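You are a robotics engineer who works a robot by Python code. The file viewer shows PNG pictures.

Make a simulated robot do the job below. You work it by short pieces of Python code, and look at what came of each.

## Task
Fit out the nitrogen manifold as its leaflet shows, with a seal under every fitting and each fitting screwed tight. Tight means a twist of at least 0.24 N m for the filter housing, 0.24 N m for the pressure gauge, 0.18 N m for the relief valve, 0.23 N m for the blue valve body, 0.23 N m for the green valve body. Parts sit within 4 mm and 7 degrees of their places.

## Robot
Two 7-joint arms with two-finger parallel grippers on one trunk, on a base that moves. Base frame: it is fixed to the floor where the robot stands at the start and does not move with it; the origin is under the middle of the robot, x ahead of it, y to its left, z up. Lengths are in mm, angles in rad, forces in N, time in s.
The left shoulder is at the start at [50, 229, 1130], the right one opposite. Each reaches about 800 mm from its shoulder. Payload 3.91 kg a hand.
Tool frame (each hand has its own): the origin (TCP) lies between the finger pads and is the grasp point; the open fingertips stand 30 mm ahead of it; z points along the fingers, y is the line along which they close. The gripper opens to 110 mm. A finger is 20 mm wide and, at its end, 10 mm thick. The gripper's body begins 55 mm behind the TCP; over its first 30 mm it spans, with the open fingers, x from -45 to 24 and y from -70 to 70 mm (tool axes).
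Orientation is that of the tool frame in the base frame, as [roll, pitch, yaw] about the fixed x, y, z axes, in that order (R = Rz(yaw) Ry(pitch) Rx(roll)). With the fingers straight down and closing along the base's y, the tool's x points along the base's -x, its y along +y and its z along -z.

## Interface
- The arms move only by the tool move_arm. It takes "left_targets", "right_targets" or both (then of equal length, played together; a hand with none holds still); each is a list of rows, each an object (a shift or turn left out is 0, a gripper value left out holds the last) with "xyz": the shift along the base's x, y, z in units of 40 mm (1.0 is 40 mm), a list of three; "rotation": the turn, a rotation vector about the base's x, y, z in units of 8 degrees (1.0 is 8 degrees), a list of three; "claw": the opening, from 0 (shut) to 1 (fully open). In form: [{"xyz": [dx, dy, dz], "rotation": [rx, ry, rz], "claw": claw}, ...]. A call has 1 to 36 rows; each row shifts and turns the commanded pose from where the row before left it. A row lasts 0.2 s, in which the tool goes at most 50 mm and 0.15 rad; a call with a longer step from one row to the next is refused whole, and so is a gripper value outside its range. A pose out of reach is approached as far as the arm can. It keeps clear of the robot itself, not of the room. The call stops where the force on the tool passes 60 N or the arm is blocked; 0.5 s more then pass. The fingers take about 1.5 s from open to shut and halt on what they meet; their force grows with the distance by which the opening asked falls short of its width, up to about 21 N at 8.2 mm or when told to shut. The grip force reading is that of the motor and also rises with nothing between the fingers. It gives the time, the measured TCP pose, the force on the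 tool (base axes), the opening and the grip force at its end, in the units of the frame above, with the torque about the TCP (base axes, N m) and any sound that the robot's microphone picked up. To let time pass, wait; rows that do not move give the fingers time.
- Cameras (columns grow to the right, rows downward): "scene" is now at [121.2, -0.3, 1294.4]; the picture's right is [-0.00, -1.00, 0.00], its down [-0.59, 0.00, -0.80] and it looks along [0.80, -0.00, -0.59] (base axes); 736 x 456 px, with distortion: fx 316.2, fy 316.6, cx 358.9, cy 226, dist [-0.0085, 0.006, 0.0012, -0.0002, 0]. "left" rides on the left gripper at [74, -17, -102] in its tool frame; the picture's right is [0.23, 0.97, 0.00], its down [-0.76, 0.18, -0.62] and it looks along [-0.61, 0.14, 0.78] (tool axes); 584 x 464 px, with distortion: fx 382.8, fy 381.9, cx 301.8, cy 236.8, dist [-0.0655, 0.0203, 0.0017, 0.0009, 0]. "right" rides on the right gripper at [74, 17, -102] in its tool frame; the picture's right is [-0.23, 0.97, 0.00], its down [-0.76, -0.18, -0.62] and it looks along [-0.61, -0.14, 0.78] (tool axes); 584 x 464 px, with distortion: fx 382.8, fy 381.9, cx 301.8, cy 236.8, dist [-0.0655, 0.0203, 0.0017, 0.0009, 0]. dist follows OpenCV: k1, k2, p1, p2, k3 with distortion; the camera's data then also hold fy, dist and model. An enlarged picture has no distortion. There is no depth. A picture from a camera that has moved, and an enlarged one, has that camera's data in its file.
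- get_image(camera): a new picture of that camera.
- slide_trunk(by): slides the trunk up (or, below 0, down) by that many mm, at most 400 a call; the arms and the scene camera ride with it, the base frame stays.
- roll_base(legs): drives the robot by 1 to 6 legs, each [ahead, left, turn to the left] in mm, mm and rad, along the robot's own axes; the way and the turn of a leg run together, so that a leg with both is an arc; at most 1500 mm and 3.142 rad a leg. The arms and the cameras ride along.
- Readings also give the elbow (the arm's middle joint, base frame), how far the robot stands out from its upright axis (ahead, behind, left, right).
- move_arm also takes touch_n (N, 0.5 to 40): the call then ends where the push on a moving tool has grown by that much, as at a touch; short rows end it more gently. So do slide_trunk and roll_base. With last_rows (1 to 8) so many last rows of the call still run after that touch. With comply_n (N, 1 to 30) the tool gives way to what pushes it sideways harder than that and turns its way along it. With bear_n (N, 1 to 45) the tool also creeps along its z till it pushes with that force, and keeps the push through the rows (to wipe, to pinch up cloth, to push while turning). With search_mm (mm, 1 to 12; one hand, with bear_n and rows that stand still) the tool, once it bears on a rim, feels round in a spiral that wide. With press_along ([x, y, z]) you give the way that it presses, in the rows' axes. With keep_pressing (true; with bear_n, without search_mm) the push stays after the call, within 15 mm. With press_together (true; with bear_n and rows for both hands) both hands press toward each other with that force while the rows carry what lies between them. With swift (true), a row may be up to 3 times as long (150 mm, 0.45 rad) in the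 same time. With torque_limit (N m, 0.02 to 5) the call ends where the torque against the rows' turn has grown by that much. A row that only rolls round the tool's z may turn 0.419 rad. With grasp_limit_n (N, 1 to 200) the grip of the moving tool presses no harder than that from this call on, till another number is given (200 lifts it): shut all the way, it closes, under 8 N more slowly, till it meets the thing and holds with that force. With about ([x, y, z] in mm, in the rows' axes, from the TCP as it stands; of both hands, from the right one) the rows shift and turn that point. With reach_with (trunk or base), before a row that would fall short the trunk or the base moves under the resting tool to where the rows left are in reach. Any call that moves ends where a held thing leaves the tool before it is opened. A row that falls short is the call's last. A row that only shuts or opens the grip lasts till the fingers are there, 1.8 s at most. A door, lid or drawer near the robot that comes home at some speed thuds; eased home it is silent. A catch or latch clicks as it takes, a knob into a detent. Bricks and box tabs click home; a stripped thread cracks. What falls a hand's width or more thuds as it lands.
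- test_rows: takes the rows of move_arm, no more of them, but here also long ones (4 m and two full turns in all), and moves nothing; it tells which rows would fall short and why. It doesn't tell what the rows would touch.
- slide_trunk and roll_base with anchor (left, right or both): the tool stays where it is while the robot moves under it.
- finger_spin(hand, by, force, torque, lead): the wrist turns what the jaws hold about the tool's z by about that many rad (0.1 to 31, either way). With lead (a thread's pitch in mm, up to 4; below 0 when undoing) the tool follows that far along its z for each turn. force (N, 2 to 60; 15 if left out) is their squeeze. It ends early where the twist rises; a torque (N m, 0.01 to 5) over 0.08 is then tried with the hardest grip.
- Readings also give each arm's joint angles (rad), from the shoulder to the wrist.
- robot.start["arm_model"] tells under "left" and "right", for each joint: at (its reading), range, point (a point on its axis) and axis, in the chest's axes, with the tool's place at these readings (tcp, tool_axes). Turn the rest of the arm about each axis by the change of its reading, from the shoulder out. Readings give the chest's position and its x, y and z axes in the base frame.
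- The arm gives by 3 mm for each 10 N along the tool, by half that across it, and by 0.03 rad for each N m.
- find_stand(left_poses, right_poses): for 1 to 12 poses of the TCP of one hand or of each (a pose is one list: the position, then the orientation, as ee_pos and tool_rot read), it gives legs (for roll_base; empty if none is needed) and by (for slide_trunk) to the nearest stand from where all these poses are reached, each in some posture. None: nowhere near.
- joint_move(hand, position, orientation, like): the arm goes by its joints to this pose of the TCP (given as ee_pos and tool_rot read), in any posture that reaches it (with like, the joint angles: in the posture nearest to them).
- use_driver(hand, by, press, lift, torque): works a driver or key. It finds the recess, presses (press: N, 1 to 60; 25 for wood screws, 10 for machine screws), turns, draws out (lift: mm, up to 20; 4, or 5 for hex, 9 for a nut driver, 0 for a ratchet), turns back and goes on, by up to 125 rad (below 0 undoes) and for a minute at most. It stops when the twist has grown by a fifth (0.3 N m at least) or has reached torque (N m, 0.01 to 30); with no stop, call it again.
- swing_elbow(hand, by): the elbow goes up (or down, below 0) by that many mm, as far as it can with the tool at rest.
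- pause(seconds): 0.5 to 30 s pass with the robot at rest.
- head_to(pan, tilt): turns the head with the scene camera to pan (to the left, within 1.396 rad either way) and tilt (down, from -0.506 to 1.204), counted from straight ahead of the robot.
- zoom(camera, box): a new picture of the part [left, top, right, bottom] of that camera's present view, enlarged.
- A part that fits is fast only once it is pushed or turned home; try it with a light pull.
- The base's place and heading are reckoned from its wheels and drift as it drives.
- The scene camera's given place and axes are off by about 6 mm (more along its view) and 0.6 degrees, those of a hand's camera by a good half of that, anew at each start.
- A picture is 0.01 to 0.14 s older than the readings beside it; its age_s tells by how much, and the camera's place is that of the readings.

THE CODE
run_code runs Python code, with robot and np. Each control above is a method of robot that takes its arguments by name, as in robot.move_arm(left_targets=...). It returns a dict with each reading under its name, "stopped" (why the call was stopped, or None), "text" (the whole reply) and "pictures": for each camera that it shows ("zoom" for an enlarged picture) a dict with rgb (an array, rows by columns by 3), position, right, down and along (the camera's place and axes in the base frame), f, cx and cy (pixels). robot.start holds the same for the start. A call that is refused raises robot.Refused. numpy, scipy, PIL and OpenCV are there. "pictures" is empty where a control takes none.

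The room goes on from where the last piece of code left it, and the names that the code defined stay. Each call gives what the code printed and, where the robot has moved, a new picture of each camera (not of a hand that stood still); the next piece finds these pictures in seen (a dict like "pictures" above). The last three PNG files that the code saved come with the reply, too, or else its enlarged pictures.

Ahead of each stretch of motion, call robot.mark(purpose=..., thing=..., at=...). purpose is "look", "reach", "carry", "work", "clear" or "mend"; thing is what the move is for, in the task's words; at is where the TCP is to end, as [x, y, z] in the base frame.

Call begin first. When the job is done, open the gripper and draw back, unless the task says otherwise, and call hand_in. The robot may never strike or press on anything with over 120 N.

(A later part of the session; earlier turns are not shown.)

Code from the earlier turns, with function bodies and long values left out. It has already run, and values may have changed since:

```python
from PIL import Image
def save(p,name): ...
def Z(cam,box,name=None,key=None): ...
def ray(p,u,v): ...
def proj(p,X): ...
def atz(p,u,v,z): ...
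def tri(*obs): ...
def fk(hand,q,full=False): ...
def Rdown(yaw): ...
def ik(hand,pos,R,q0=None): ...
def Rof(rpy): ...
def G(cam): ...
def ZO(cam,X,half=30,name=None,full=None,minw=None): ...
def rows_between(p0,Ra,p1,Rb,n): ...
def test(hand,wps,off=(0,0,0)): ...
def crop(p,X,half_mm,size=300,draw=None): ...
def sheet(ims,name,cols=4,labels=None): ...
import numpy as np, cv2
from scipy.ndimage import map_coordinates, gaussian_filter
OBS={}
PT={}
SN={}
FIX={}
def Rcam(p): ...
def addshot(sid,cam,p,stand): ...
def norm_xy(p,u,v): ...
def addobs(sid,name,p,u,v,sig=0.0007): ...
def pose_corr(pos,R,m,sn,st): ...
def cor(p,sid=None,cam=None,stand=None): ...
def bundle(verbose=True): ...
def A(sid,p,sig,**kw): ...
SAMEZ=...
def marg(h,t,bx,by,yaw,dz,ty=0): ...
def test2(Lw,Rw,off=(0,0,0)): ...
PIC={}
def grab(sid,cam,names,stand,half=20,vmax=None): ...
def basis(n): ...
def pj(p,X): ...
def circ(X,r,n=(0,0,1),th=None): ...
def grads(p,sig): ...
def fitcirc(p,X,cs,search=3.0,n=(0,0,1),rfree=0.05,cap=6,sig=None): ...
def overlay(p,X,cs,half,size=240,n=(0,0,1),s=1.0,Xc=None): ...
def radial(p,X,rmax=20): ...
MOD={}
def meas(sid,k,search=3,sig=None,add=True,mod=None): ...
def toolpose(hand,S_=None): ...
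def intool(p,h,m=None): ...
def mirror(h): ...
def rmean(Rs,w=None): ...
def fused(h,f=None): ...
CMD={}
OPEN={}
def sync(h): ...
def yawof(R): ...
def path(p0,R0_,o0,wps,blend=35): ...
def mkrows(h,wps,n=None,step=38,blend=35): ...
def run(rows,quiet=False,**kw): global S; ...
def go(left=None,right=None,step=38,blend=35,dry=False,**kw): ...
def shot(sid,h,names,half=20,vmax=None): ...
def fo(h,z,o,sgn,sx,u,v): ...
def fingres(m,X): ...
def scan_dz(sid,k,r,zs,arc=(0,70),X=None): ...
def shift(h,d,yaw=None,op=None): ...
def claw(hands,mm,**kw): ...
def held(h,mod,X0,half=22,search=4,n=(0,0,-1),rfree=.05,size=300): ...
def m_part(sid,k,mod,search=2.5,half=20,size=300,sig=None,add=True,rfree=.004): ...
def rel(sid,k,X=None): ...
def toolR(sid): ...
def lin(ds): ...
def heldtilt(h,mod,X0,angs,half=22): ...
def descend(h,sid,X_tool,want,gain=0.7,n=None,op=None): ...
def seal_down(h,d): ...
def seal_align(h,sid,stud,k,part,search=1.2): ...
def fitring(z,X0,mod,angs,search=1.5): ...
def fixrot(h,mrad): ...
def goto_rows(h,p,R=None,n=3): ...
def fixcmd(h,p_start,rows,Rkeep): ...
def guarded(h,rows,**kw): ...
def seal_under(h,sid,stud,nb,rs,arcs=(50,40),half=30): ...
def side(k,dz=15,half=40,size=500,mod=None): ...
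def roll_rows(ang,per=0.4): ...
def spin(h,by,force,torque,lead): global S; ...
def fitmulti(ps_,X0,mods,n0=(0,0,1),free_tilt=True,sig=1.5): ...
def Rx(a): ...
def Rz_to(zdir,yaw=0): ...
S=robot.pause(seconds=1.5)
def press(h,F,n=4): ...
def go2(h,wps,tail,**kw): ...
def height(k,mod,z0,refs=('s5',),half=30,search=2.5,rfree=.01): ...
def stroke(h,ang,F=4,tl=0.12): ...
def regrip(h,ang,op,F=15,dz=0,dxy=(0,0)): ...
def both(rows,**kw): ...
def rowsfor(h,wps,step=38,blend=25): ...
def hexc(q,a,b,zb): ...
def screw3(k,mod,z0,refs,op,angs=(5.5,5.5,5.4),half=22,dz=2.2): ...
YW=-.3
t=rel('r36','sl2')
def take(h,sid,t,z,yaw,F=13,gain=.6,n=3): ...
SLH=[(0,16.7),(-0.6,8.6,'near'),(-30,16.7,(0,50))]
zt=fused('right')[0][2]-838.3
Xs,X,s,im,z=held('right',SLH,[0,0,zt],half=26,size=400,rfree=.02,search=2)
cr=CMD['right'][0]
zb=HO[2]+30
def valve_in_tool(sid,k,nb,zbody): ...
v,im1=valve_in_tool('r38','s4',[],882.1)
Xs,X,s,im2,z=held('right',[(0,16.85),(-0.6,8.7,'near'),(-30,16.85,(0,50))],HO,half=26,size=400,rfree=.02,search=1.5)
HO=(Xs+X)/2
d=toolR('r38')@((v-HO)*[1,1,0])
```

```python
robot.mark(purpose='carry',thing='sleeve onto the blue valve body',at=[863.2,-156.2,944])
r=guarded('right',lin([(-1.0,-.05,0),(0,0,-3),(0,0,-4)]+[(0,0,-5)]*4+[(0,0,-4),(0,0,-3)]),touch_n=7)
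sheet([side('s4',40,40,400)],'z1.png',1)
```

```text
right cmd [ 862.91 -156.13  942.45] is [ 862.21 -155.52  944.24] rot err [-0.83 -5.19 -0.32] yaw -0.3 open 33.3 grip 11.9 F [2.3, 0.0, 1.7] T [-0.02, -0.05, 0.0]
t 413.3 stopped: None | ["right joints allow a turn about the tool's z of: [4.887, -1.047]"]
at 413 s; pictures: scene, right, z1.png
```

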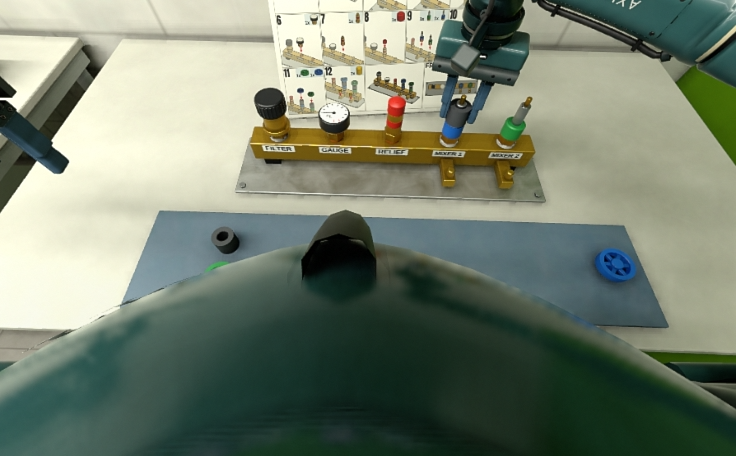

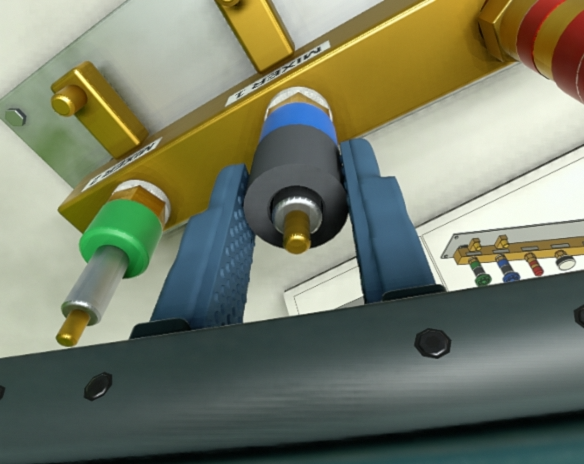

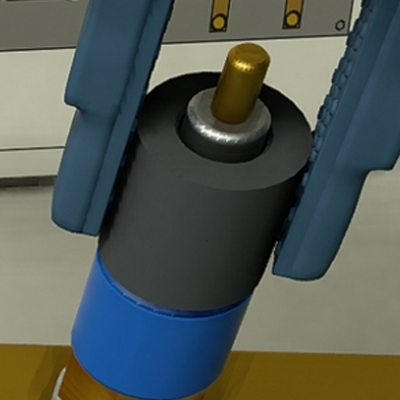

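```python
robot.mark(purpose='clear',thing='sleeve',at=[863,-156,1000])
r=claw(['right'],47,quiet=True)
robot.mark(purpose='reach',thing='sleeve',at=[683.8,214,880])
cr=CMD['right'][0]; g=PT['sl1']; YW=0.0
r=go2('right',[(cr[0],cr[1],1008,-.3,47),(770,-40,1003,-.2,48),(g[0]+8,g[1]-20,945,YW,48),(g[0],g[1],918,YW,48),(g[0],g[1],889,YW,48)],[4,3,2],step=41)
print(shot('r39','right',['sl1','gw'],half=24)); ims=[m_part('r39',k,MOD[k],size=400,half=32) for k in ('sl1','gw') if ('r39',k) in PIC]; bundle(False); t=rel('r39','sl1'); print(t,PT['sl1'],SN['r39'][:3],S['right_joint angles'])
sheet(ims,'z1.png',2)
```

```text
right cmd [683.73 213.93 880.  ] is [683.22 212.84 880.49] rot err [-0.63 -0.86  3.27] yaw 0.003 open 47.6 grip 0.0 F [0.7, -1.0, -0.1] T [0.02, 0.0, 0.03]
t 418.0 stopped: None | ["right joints allow a turn about the tool's z of: [4.538, -1.396]"]
['sl1']
[-0.42  1.21 42.26] [683.73 213.94 838.27] [ 0.05 -0.07  0.03] [1.417, -0.374, -1.641, 1.264, -1.703, 1.515, -1.506]
at 418 s; pictures: scene, right, z1.png
```

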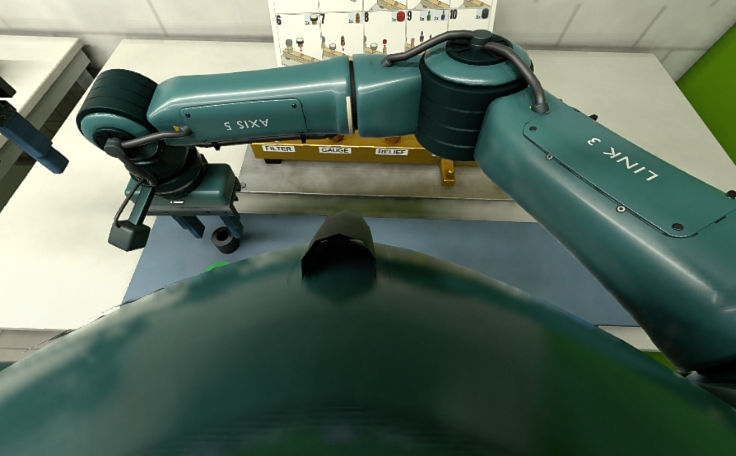

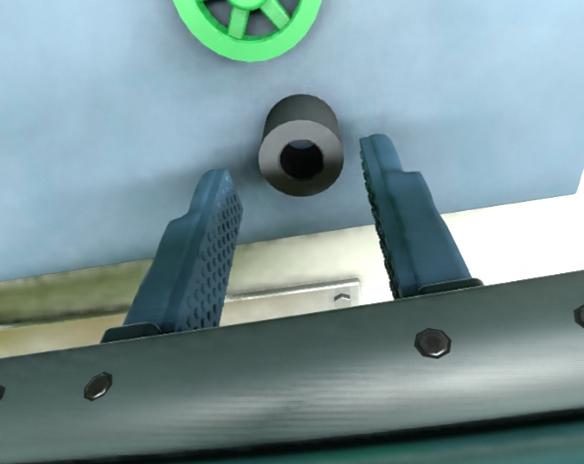

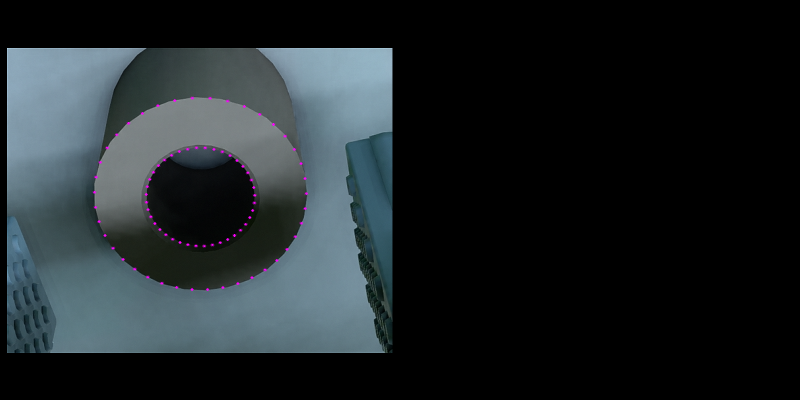

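```python
SLH=[(0,16.8),(-0.6,8.65,'near'),(-30,16.8,(0,50))]
robot.mark(purpose='reach',thing='sleeve',at=[683.8,214,845])
r=take('right','r39',t,845,YW,gain=.4)
zt=fused('right')[0][2]-838.3; Xs,X,s,im,z=held('right',SLH,[0,0,zt],half=26,size=400,rfree=.02,search=2); print(Xs,X,s,zt); HO=(Xs+X)/2
robot.mark(purpose='carry',thing='sleeve to the green valve body',at=[858.6,-256,982])
cr=CMD['right'][0]; s=PT['s5']-Rdown(YW)@(HO*[1,1,0])-[.1,.5,0]; zb=HO[2]+30
r=go2('right',[(cr[0]+5,cr[1]-8,915,YW),(740,40,985,YW),(800,-215,1015,YW),(s[0],s[1],1018,YW),(s[0],s[1],957+zb,YW)],[4,3,2,1.5,1,.7])
v,im1=valve_in_tool('r40','s5',[],882.1)
Xs,X,s,im2,z=held('right',SLH,HO,half=26,size=400,rfree=.02,search=1.5); print(Xs,X,s); HO=(Xs+X)/2
d=toolR('r40')@((v-HO)*[1,1,0]); print(d)
sheet([im1,im2,side('s5',70,35,400)],'z1.png',3)
```

```text
right cmd [683.9  214.41 845.  ] is [683.58 213.9  845.83] rot err [-0.06 -0.9   4.17] yaw 0.004 open 33.4 grip 12.6 F [0.6, -0.4, -0.2] T [-0.03, 0.01, -0.02]
t 420.0 stopped: None | ["right joints allow a turn about the tool's z of: [4.538, -1.396]"]
[0.82 0.04 7.3 ] [ 0.44 -0.06  7.87] 1.005558650364436 7.534035309915794
right cmd [ 859.61 -256.16  982.38] is [ 858.9  -255.39  983.32] rot err [-0.61 -0.35  3.8 ] yaw 0.004 open 33.3 grip 12.3 F [0.4, 0.2, 0.6] T [0.0, 0.0, -0.01]
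t 425.2 stopped: None | ["right joints allow a turn about the tool's z of: [5.411, -0.524]"]
valve by picture [ 0.85  0.76 28.22] by readings [-0.17 -0.27 28.22] 1.001
[0.78 0.04 7.31] [ 0.61 -0.01  7.57] 1.0025210694036901
[-0.16  0.74 -0.  ]
at 425 s; pictures: scene, right, z1.png
```

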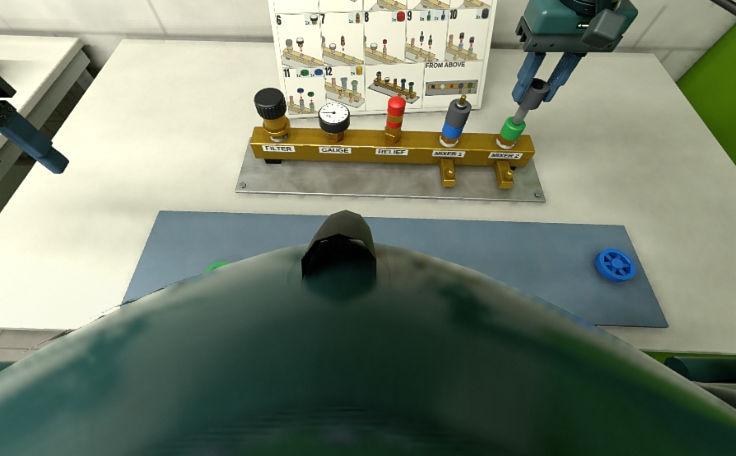

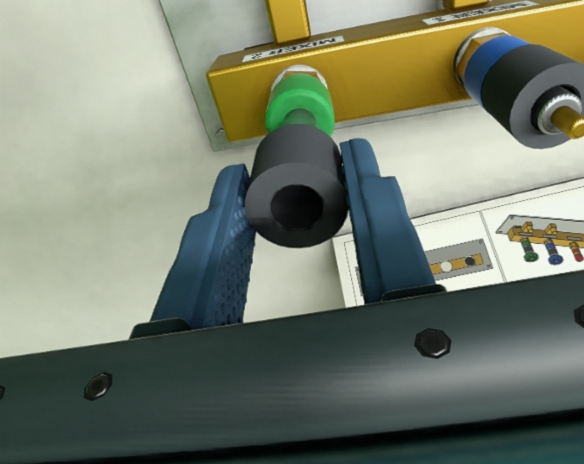

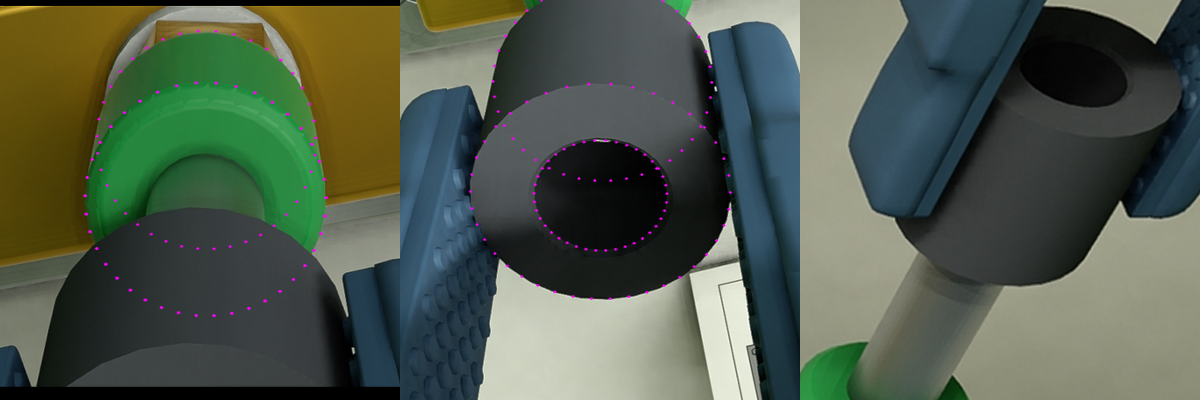

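```python
robot.mark(purpose='carry',thing='sleeve onto the green valve body',at=[859.2,-255.6,945.5])
r=guarded('right',lin([(-.25,.5,-1.5),(0,0,-2.5),(0,0,-3.5)]+[(0,0,-5)]*5+[(0,0,-3.5),(0,0,-2.5)]),touch_n=7)
sheet([side('s5',40,40,400)],'z1.png',1)
```

```text
right cmd [ 859.36 -255.66  943.88] is [ 860.13 -254.8   946.55] rot err [-1.7   0.28  4.98] yaw 0.005 open 33.3 grip 11.9 F [-3.4, -0.5, 1.4] T [0.04, 0.02, 0.0]
t 427.6 stopped: None | ["right joints allow a turn about the tool's z of: [5.411, -0.524]"]
at 428 s; pictures: scene, right, z1.png
```

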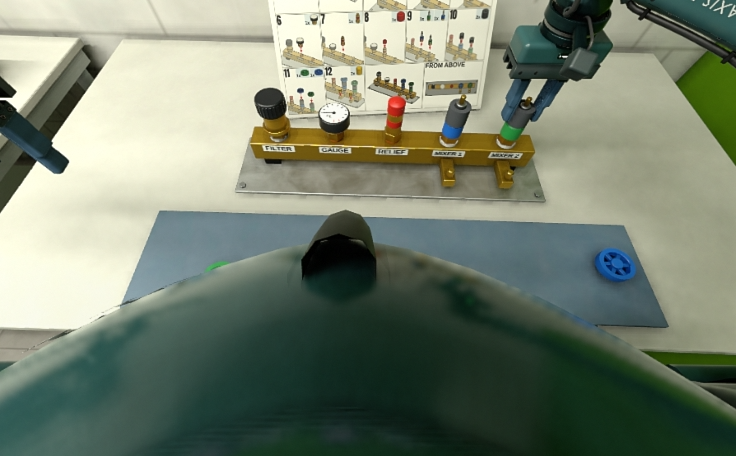

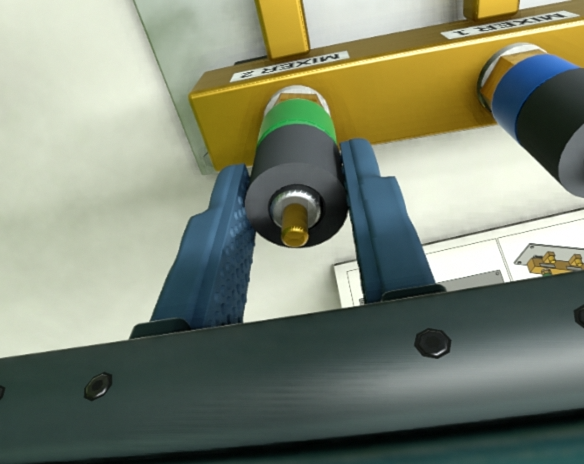

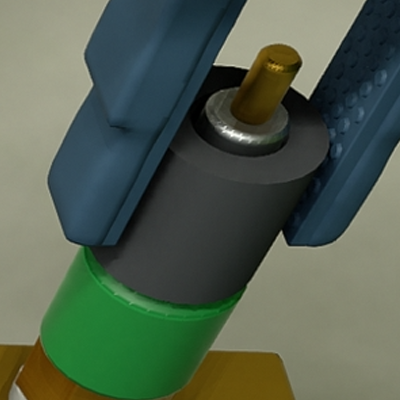

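```python
g=PT['gw']
for yw in (0,.4):
    go(right=[(859,-256,1005,0),(760,0,990,yw),(650,g[1]-10,920,yw),(g[0],g[1],880,yw),(g[0],g[1],841,yw)],dry=True)
PT['P5']=np.array([*PT['s5'][:2],955.]); shot('r41','right',['P5'],half=22)
robot.mark(purpose='clear',thing='sleeve',at=[859,-256,1000])
r=claw(['right'],47,quiet=True)
robot.mark(purpose='reach',thing='blue handwheel',at=[643.3,-393.2,872])
cr=CMD['right'][0]; g=PT['bw']; YW=0.0
r=go2('right',[(cr[0],cr[1],1008,0,47),(740,-340,985,YW,60),(g[0]+3,g[1],915,YW,66),(g[0],g[1],881,YW,66)],[4,3,2],step=40)
print(shot('r42','right',['bw'],half=32)); ims=[m_part('r42','bw',MOD['bw'],size=500,half=34)]; bundle(False); t=rel('r42','bw'); print(t,PT['bw'],SN['r42'][:3])
sheet(ims+[side('s5',40,50,500)],'z1.png',2)
```

```text
TEST 20 every row is in reach
TEST 20 every row is in reach
right cmd [ 643.29 -393.23  872.  ] is [ 643.85 -393.68  873.2 ] rot err [-2.66 -3.53 -3.86] yaw -0.004 open 65.4 grip 0.0 F [-0.4, 0.3, 0.5] T [0.01, -0.01, 0.02]
t 431.5 stopped: None | ["right joints allow a turn about the tool's z of: [5.585, -0.349]"]
['bw']
[ 0.6   0.3  47.41] [ 643.32 -393.29  825.73] [-0.08  0.18 -0.06]
at 432 s; pictures: scene, right, z1.png
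```

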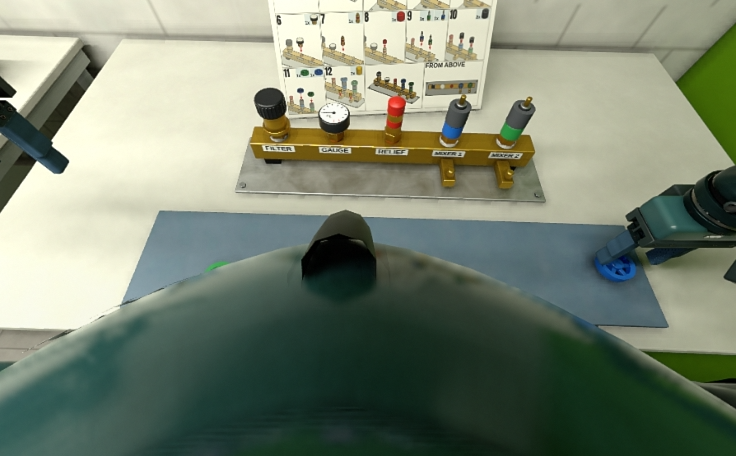

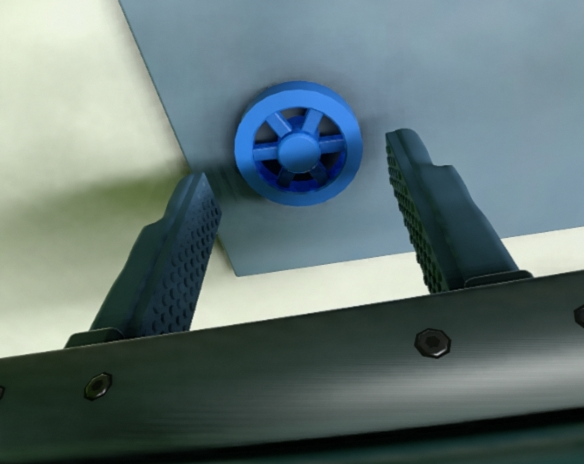

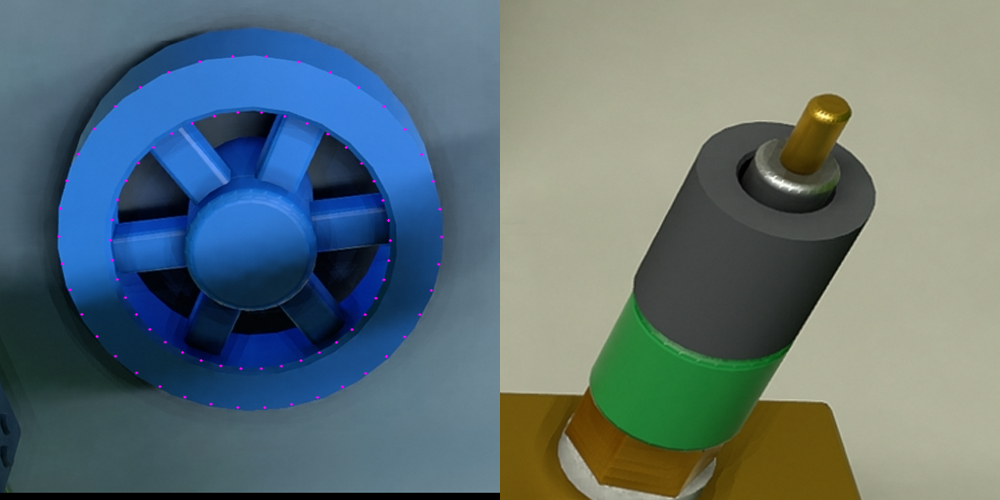

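```python
zz=robot.zoom(camera='scene',box=[415,70,485,105])['pictures']['zoom']; save(zz,'z2.png')
robot.mark(purpose='reach',thing='blue handwheel',at=[643.3,-393.2,841])
r=take('right','r42',t,840.3,YW,gain=.3)
WH=[(0,25.6),(0,18.8),(-11,25.6,(0,50))]
zt=fused('right')[0][2]-825.7; Xs,X,s,im,z=held('right',WH[:2],[0,0,zt],half=34,size=500,rfree=.02,search=2); print(Xs,X,s,zt); HO=(Xs+X)/2
def spokes(p,X,n=(0,0,1)):
    th=np.radians(np.arange(0,360,1.)); im=np.asarray(p['rgb'],float).sum(2); v=0
    for rr in (12,13.5,15,16.5):
        uv=pj(p,np.array(X)+np.c_[rr*np.cos(th),rr*np.sin(th),np.full(len(th),-1.5*n[2])]); v=v+map_coordinates(im,[uv[:,1],uv[:,0]],order=1)
    return np.degrees(np.angle(np.sum(v*np.exp(6j*th))))/6
print('blue spokes',spokes(cor(PIC['r42','bw'],'r42'),PT['bw']),spokes(cor(PIC['r3','bw'],'r3'),PT['bw']),'green',spokes(cor(PIC['l1','gw'],'l1'),PT['gw']),spokes(cor(PIC['l17','gw'],'l17'),PT['gw']))
sheet([im],'z1.png',1)
```

```text
right cmd [ 643.11 -393.14  840.3 ] is [ 643.05 -392.87  840.83] rot err [-1.62 -1.71 -3.8 ] yaw -0.004 open 50.8 grip 12.1 F [-0.1, 0.0, 0.0] T [0.02, -0.03, 0.02]
t 433.4 stopped: None | ["right joints allow a turn about the tool's z of: [5.585, -0.349]"]
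[ 0.6   0.12 13.97] [-0.08 -0.06 15.05] 1.009937223964722 15.127322908260567
blue spokes 21.64996357197764 23.325095486872723 green 27.851283321858205 27.798137877607342
at 433 s; pictures: scene, right, z2.png, z1.png
```

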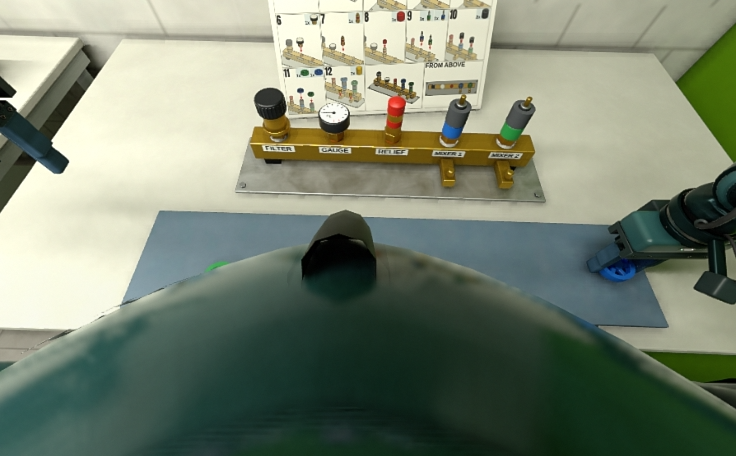

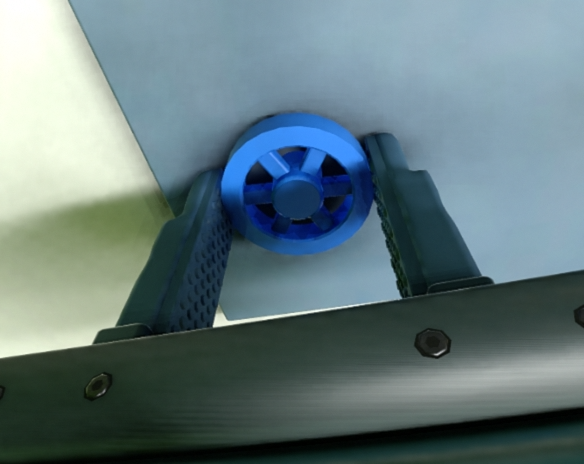

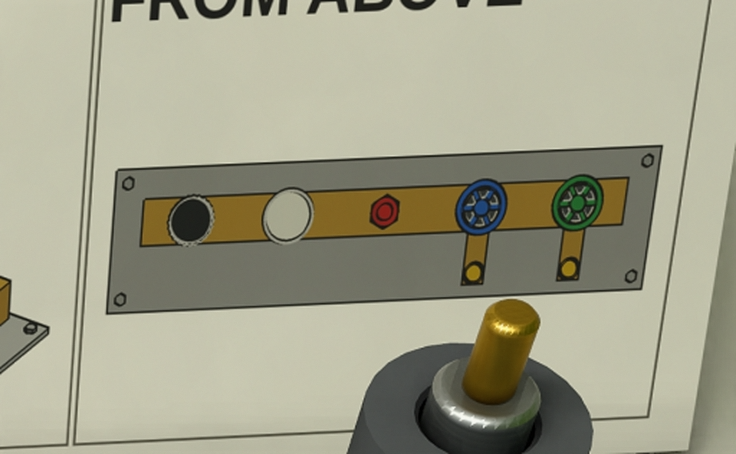

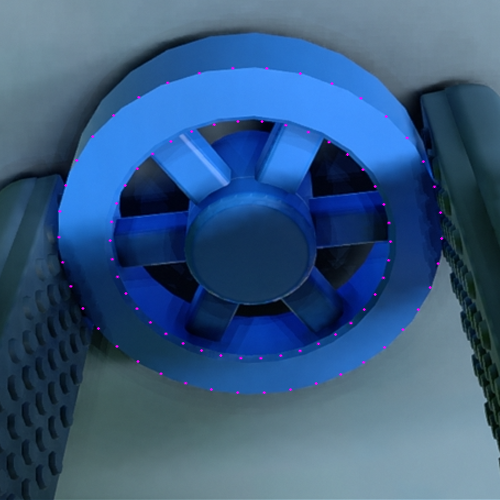

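```python
im=Image.fromarray(zz['rgb'].astype(np.uint8)).crop((440,165,620,250)).resize((1260,595),Image.LANCZOS); im.save('z1.png')
zt_=intool(z,'right'); print('held spokes in tool',spokes(z,HO,n=(0,0,-1)))
```

```text
held spokes in tool -21.41524234979191
at 433 s; pictures: z1.png
```

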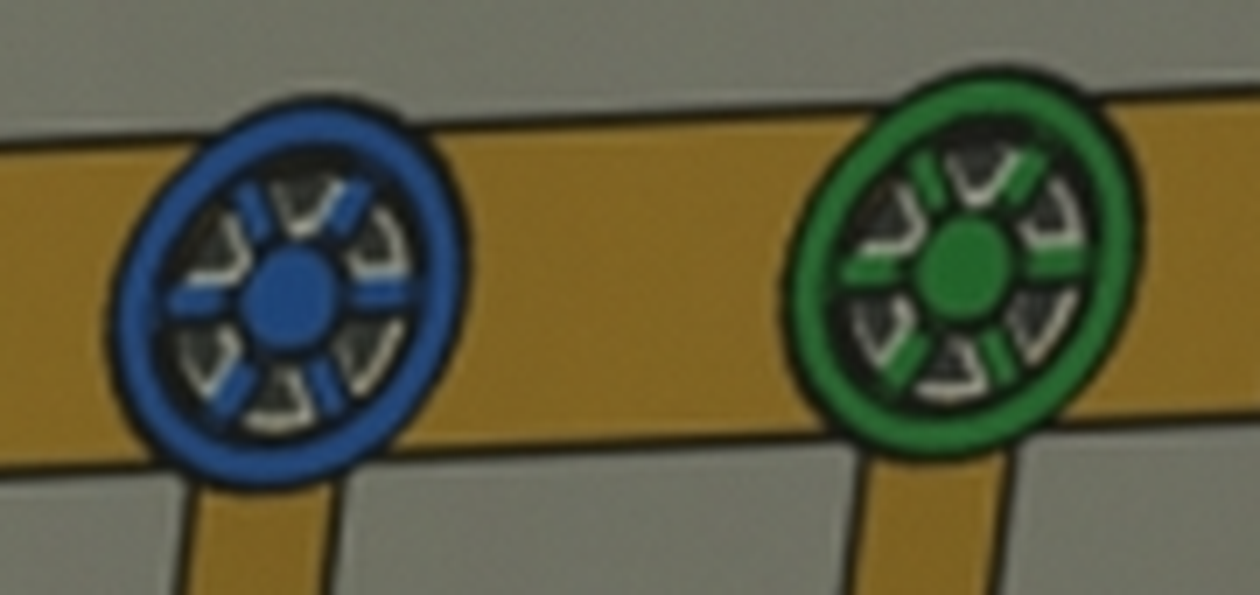

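```python
YW=.113; HO=np.array([-.05,0,15.0])
robot.mark(purpose='carry',thing='blue handwheel to the blue valve body',at=[862.4,-156,990])
cr=CMD['right'][0]; s=PT['s4']-Rdown(YW)@(HO*[1,1,0])-[.2,.4,0]; zb=HO[2]+17.5
r=go2('right',[(cr[0]+5,cr[1]+5,915,0),(750,-250,1005,YW),(s[0]-15,s[1]-8,1022,YW),(s[0],s[1],1018,YW),(s[0],s[1],967.5+zb,YW)],[3,2.5,2,1.2,.8,.5])
v,im1=valve_in_tool('r43','s4',[],882.1)
Xs,X,s,im2,z=held('right',[(0,25.8),(0,18.9)],HO,half=34,size=400,rfree=.02,search=1.5); print(Xs,X,s); HO=(Xs+X)/2
d=toolR('r43')@((v-HO)*[1,1,0]); print(d)
sheet([im1,im2,side('s4',75,35,400)],'z1.png',3)
```

```text
right cmd [ 862.24 -156.17  990.  ] is [ 862.79 -157.19  992.03] rot err [ 0.6   1.88 -0.07] yaw 0.113 open 50.6 grip 11.1 F [-0.6, -0.7, -0.1] T [0.02, 0.04, 0.01]
t 437.6 stopped: None | ["right joints allow a turn about the tool's z of: [5.236, -0.524]"]
valve by picture [-0.54  0.98 36.93] by readings [ 0.07  1.42 36.93] 1.009
[ 0.12  0.02 14.97] [ 0.05  0.   15.08] 1.0009995716641573
[ 0.51  1.03 -0.  ]
at 438 s; pictures: scene, right, z1.png
```

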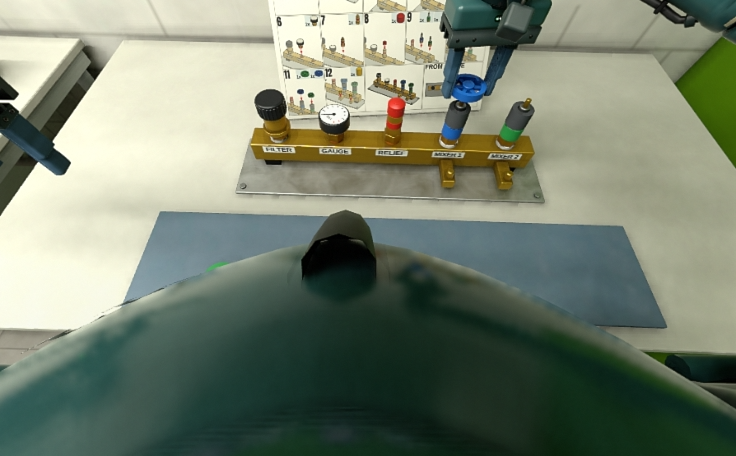

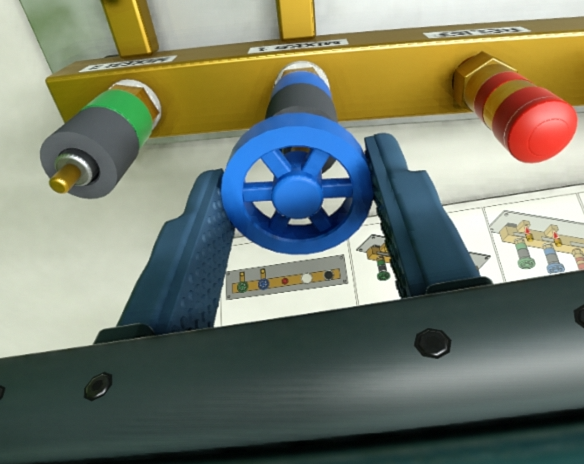

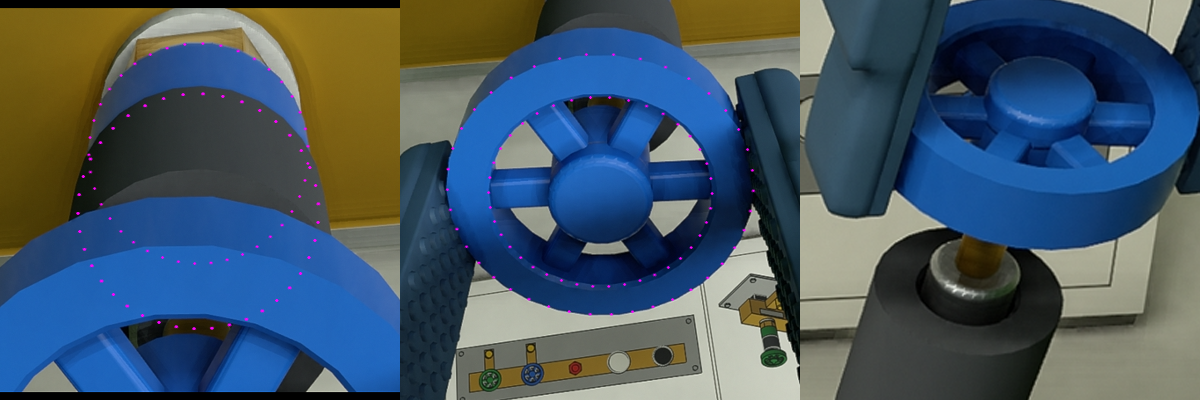

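```python
robot.mark(purpose='carry',thing='blue handwheel onto the blue valve body',at=[862.4,-156,989])
r=run({'right':lin([(.1,.2,-1),(0,0,-.5)])})
def valve_in_tool(sid,k,nb,zbody):
    PT['V']=np.array([*PT[k][:2],zbody+12]); shot(sid,'right',['V'],half=26); p=cor(PIC[sid,'V'],sid); top=np.array([*PT[k][:2],zbody+73])
    m=[(-73,16.45,(0,85))]; X,s_,sc=fitcirc(p,top,m,2.0,rfree=.004); X=atz(p,*pj(p,X),top[2])
    print('valve by picture',rel(sid,'V',X),'by readings',rel(sid,'V',top),round(s_,3)); return rel(sid,'V',X),overlay(p,X,m,26,400,Xc=PT['V'],s=s_)
v,im1=valve_in_tool('r44','s4',[],882.1)
d=toolR('r44')@((v-HO)*[1,1,0]); print(d)
sheet([im1,side('s4',75,25,400)],'z1.png',2)
```

```text
right cmd [ 862.34 -155.97  988.5 ] is [ 863.7  -156.22  990.84] rot err [ 0.55  1.58 -0.85] yaw 0.112 open 50.6 grip 10.4 F [-0.6, 0.2, -0.5] T [0.01, 0.02, 0.01]
t 438.1 stopped: None | ["right joints allow a turn about the tool's z of: [5.236, -0.524]"]
valve by picture [ 0.61  0.13 35.74] by readings [ 1.09  0.57 35.74] 1.004
[-0.54  0.06  0.  ]
at 438 s; pictures: scene, z1.png
```

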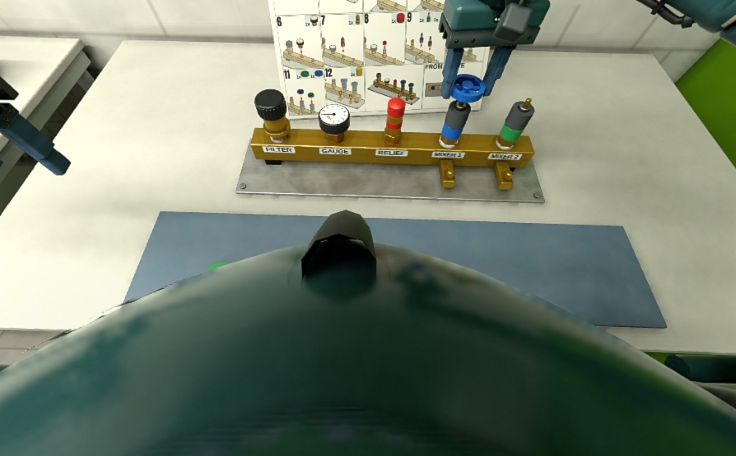

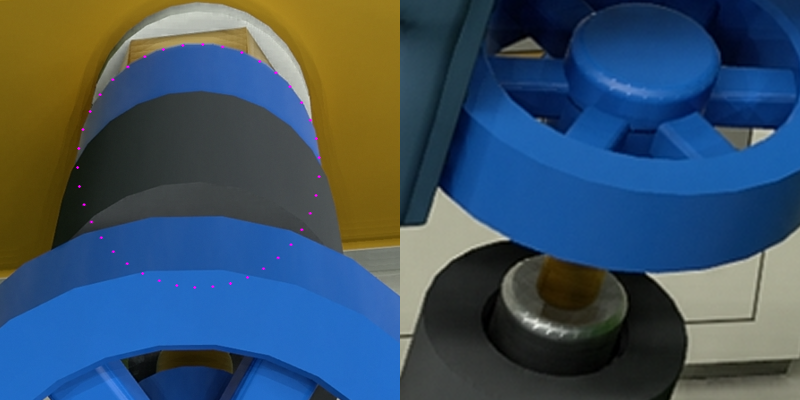

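```python
robot.mark(purpose='carry',thing='blue handwheel onto the blue valve body',at=[862.4,-156,973.5])
r=guarded('right',lin([(-.3,0,-1.5),(0,0,-2),(0,0,-2)]+[(0,0,-3)]*5),touch_n=8)
Xs,X,s,im2,z=held('right',[(0,25.8),(0,18.9)],HO,half=34,size=400,rfree=.02,search=1.5); print(Xs,X,s)
sheet([im2,side('s4',65,35,400)],'z1.png',2)
```

```text
right cmd [ 862.04 -155.97  968.  ] is [ 862.09 -155.23  974.46] rot err [1.91 0.86 1.15] yaw 0.114 open 50.4 grip 10.9 F [0.6, -0.4, -0.7] T [0.02, 0.02, 0.09]
t 440.4 stopped: stopped in row 8 (right hand): the force on the tool changed by as much as was asked; the commanded pose now lies on the row's line, as far along as the tool got | ["right joints allow a turn about the tool's z of: [5.236, -0.524]", 'heard: snap', "stopped in row 8 (right hand): the force on the tool changed by as much as was asked; the commanded pose now lies on the row's line, as far along as the tool got"]
[ 0.31  0.03 13.96] [-0.21 -0.1  14.77] 1.007458973227319
at 440 s; pictures: scene, right, z1.png
```

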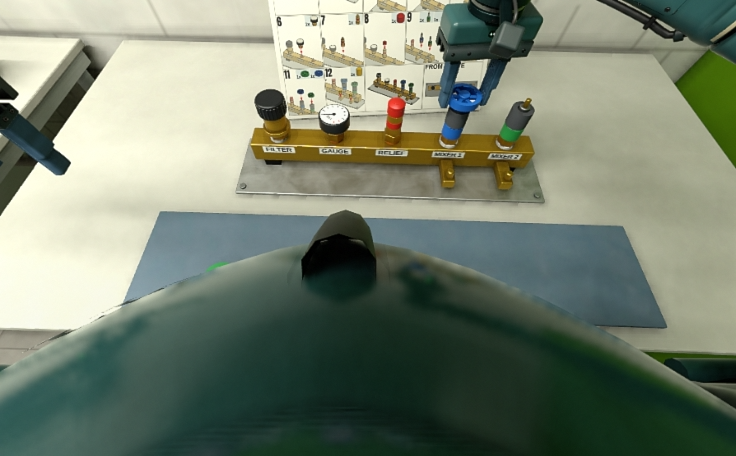

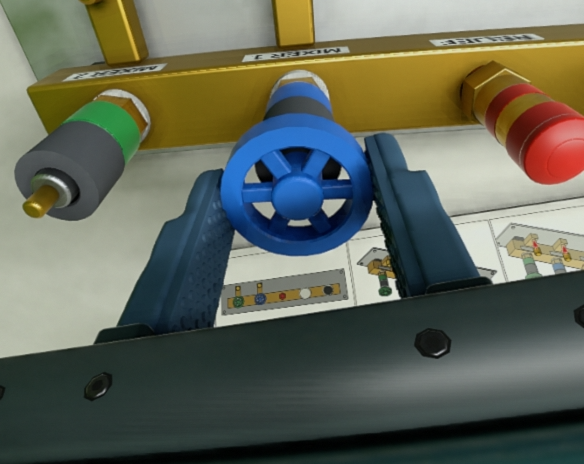

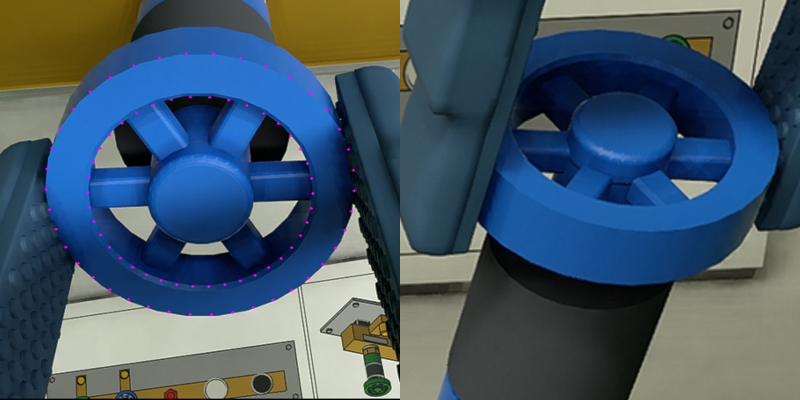

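```python
robot.mark(purpose='clear',thing='blue handwheel',at=[862,-156,1005])
r=claw(['right'],64,quiet=True)
robot.mark(purpose='reach',thing='green handwheel',at=[620.4,210,872])
cr=CMD['right'][0]; g=PT['gw']; YW=0.0
r=go2('right',[(cr[0],cr[1],1012,.113,64),(765,-40,1003,0.05,65),(g[0]+20,g[1]-25,935,YW,66),(g[0],g[1],910,YW,66),(g[0],g[1],881,YW,66)],[4,3,2],step=40)
print(shot('r45','right',['gw'],half=32)); ims=[m_part('r45','gw',MOD['gw'],size=500,half=34,search=4)]; bundle(False); t=rel('r45','gw'); print(t,PT['gw'],SN['r45'][:3],S['right_joint angles'],S['chest position'],S['right_elbow'])
sheet(ims,'z1.png',1)
```

```text
right cmd [620.34 209.81 872.  ] is [621.06 210.33 872.23] rot err [1.64 0.28 2.71] yaw 0.003 open 65.3 grip 0.1 F [0.4, -0.4, 0.0] T [0.01, -0.01, 0.03]
t 444.8 stopped: None | ["right joints allow a turn about the tool's z of: [4.363, -1.571]"]
['gw']
[ 1.58 -0.01 47.1 ] [620.31 209.88 825.57] [ 0.7  -0.43  0.39] [1.405, -0.382, -1.67, 1.45, -1.721, 1.515, -1.306] [357.6, 11.4, 1129.5] [682.4, -83.6, 1079.6]
at 445 s; pictures: scene, right, z1.png
```

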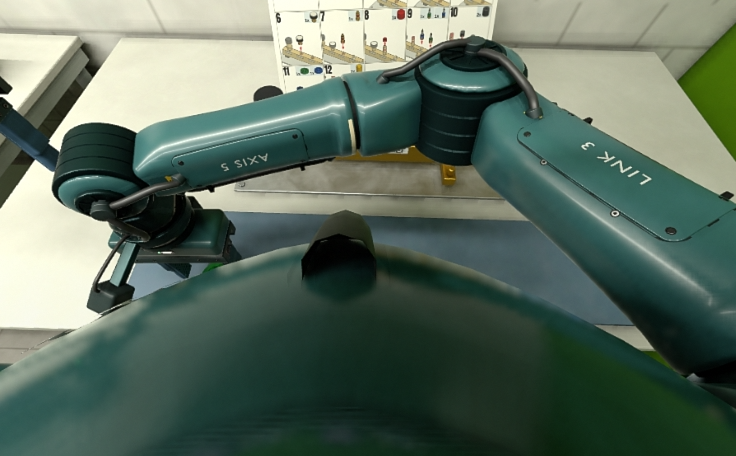

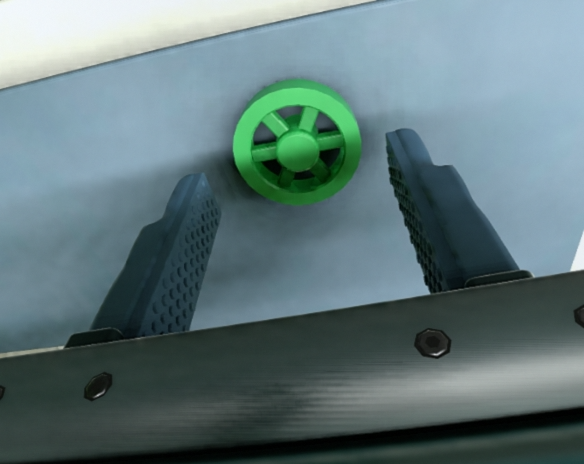

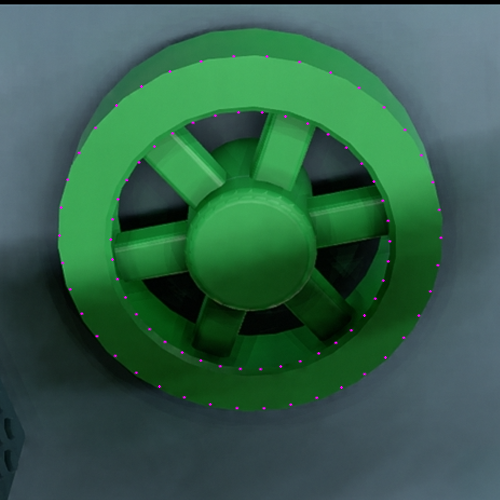

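```python
robot.mark(purpose='reach',thing='green handwheel',at=[620.4,210,841])
r=take('right','r45',t,840.3,YW,gain=.6)
WH=[(0,25.8),(0,18.9)]
zt=fused('right')[0][2]-825.6; Xs,X,s,im,z=held('right',WH,[0,0,zt],half=34,size=400,rfree=.02,search=2); print(Xs,X,s,zt); HO=(Xs+X)/2
sp_=-spokes(z,HO,n=(0,0,-1)); YW=float(np.radians((27.9-sp_+30)%60-30)); print('spokes',sp_,YW)
assert 48<S['right_opening']<53
robot.mark(purpose='carry',thing='green handwheel to the green valve body',at=[858.7,-255.7,990])
cr=CMD['right'][0]; s=PT['s5']-Rdown(YW)@(HO*[1,1,0])-[.2,.3,0]; zb=HO[2]+17.5
r=go2('right',[(cr[0]+8,cr[1]-10,910,0),(720,30,985,YW),(785,-215,1018,YW),(s[0],s[1],1020,YW),(s[0],s[1],967+zb,YW)],[3,2.5,2,1.2,.8,.5,.3])
v,im1=valve_in_tool('r46','s5',[],882.1)
Xs,X,s,im2,z=held('right',WH,HO,half=34,size=400,rfree=.02,search=1.5); print(Xs,X,s); HO=(Xs+X)/2
d=toolR('r46')@((v-HO)*[1,1,0]); print(d)
sheet([im1,im2,side('s5',75,35,400)],'z1.png',3)
```

```text
right cmd [619.39 209.8  840.3 ] is [619.75 209.11 841.29] rot err [ 0.76 -1.33  3.25] yaw 0.003 open 51.2 grip 12.1 F [0.6, -0.2, 0.3] T [0.02, 0.05, 0.01]
t 446.8 stopped: None | ["right joints allow a turn about the tool's z of: [4.014, -1.571]"]
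[-0.54 -0.04 15.21] [-0.56 -0.05 15.24] 1.0003131672026568 15.69269799068627
spokes 25.602520015681602 0.040098590225023774
right cmd [ 858.4  -255.97  989.43] is [676.8  109.49 951.96] rot err [  3.24  -3.56 -19.12] yaw 0.021 open 36.4 grip 0.2 F [-0.3, 0.7, 0.3] T [0.01, -0.01, 0.0]
t 448.7 stopped: stopped in row 8 (right hand): the held thing left the tool; the commanded pose is now the measured one | ["right joints allow a turn about the tool's z of: [4.363, -1.571]", 'heard: thud', 'stopped in row 8 (right hand): the held thing left the tool; the commanded pose is now the measured one']
Traceback (most recent call last):
  File "code127", line 10, in <module>
    v,im1=valve_in_tool('r46','s5',[],882.1)
          ~~~~~~~~~~~~~^^^^^^^^^^^^^^^^^^^^^
  File "code124", line 4, in valve_in_tool
    PT['V']=np.array([*PT[k][:2],zbody+12]); shot(sid,'right',['V'],half=26); p=cor(PIC[sid,'V'],sid); top=np.array([*PT[k][:2],zbody+73])
                                                                                    ~~~^^^^^^^^^
KeyError: ('r46', 'V')
at 449 s; pictures: scene, right, 1121_zoom.png
```

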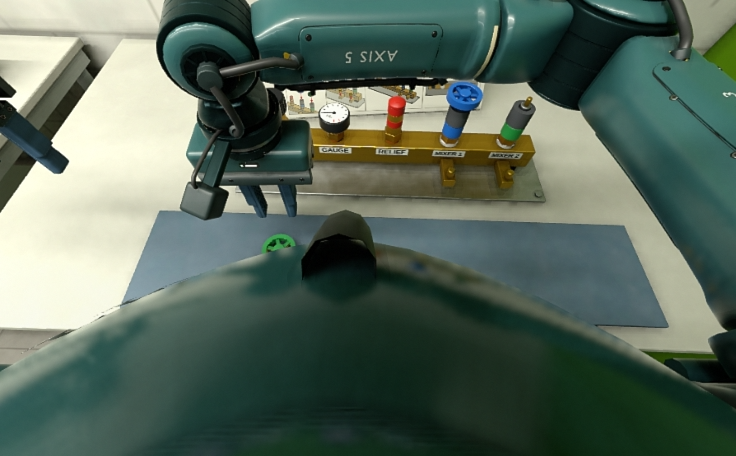

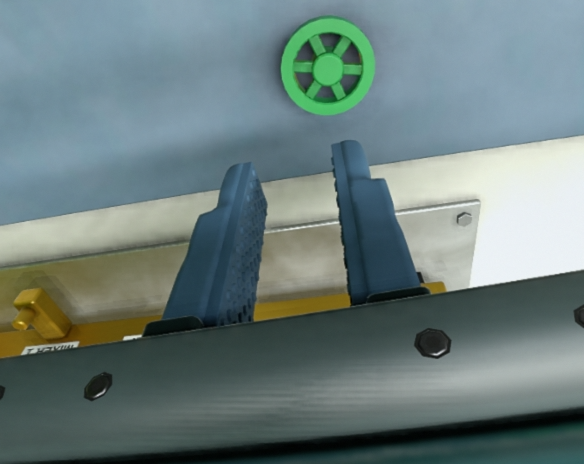

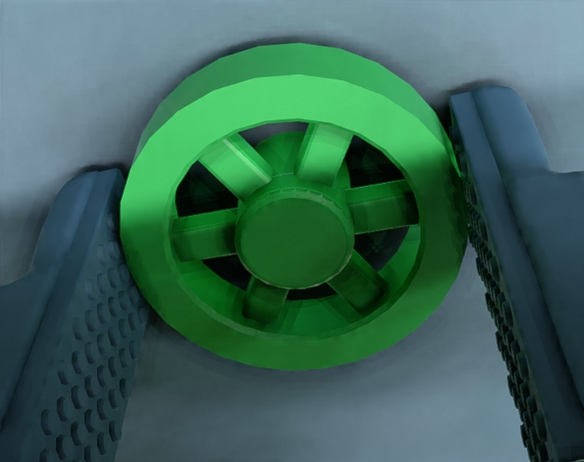

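```python
for key in [q for q in OBS if q[1]=='gw']: OBS['%s'%key[0],'gw_old']=OBS.pop(key)
PT['gw_old']=PT['gw'].copy(); SAMEZ[:]=[[('gw_old' if n=='gw' else n) for n in g] for g in SAMEZ]
f=cor(PIC['r46','full'],'r46'); PT['gw']=atz(f,328,68,825.6); print(PT['gw'])
shot('r47','right',['gw'],half=34); p=cor(PIC['r47','gw'],'r47')
X,s,sc=fitcirc(p,PT['gw'],WH,3,rfree=.02); print(X,s,atz(p,*pj(p,X),825.6),spokes(p,X)); PT['gw']=atz(p,*pj(p,X),825.6)
fs=cor(G('scene')[0],cam='scene'); ps=cor(ZO('scene',PT['gw'],30,full=fs))
sheet([overlay(p,X,WH,34,500,s=s),overlay(ps,PT['gw'],WH,34,500)],'z1.png',2)
```

```text
[667.38 128.76 825.6 ]
[667.74 128.33 825.96] 1.0003610672069028 [667.84 128.33 825.6 ] 15.169133243496196
at 450 s; pictures: z1.png
```

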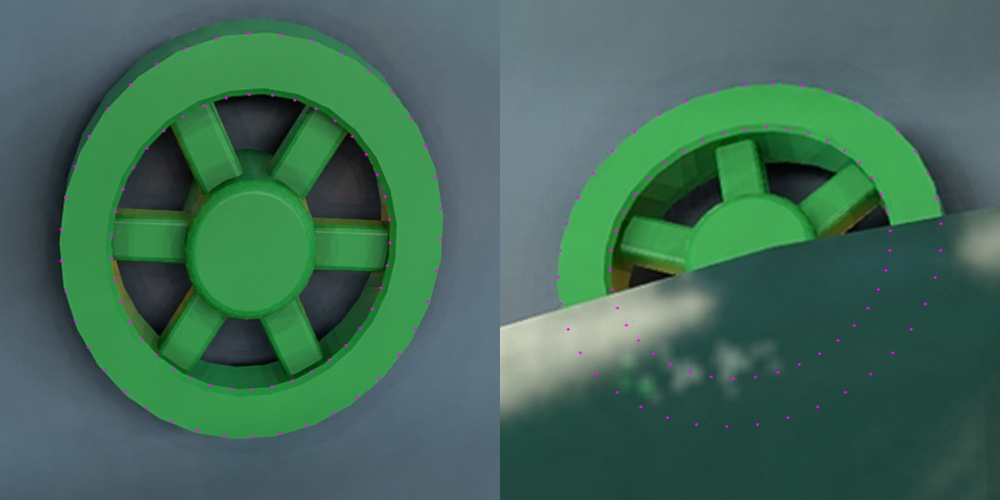

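```python
robot.mark(purpose='mend',thing='green handwheel',at=[667.8,128.3,872])
OPEN['right']=S['right_opening']; g=PT['gw']; YW=-.1
r=go2('right',[(g[0],g[1],915,YW,66),(g[0],g[1],881,YW,66)],[4,3,2],step=30)
shot('r48','right',['gw'],half=32); ims=[m_part('r48','gw',WH,size=500,half=34,search=4)]; m_part('r47','gw',WH); FIX['gw']=(np.array([*g[:2],825.6]),np.array([3,3,.15])); bundle(False); t=rel('r48','gw'); print(t,PT['gw'],SN['r48'][:3])
sheet(ims,'z1.png',1)
```

```text
right cmd [667.84 128.33 872.  ] is [667.33 128.7  871.12] rot err [-0.87  1.2   2.67] yaw -0.097 open 66.0 grip 0.1 F [-0.1, -0.4, -0.4] T [-0.01, -0.03, 0.01]
t 451.7 stopped: None | ["right joints allow a turn about the tool's z of: [4.363, -1.745]"]
[-0.21 -1.34 45.53] [667.57 127.78 825.6 ] [0.18 0.41 0.01]
at 452 s; pictures: scene, right, z1.png
```

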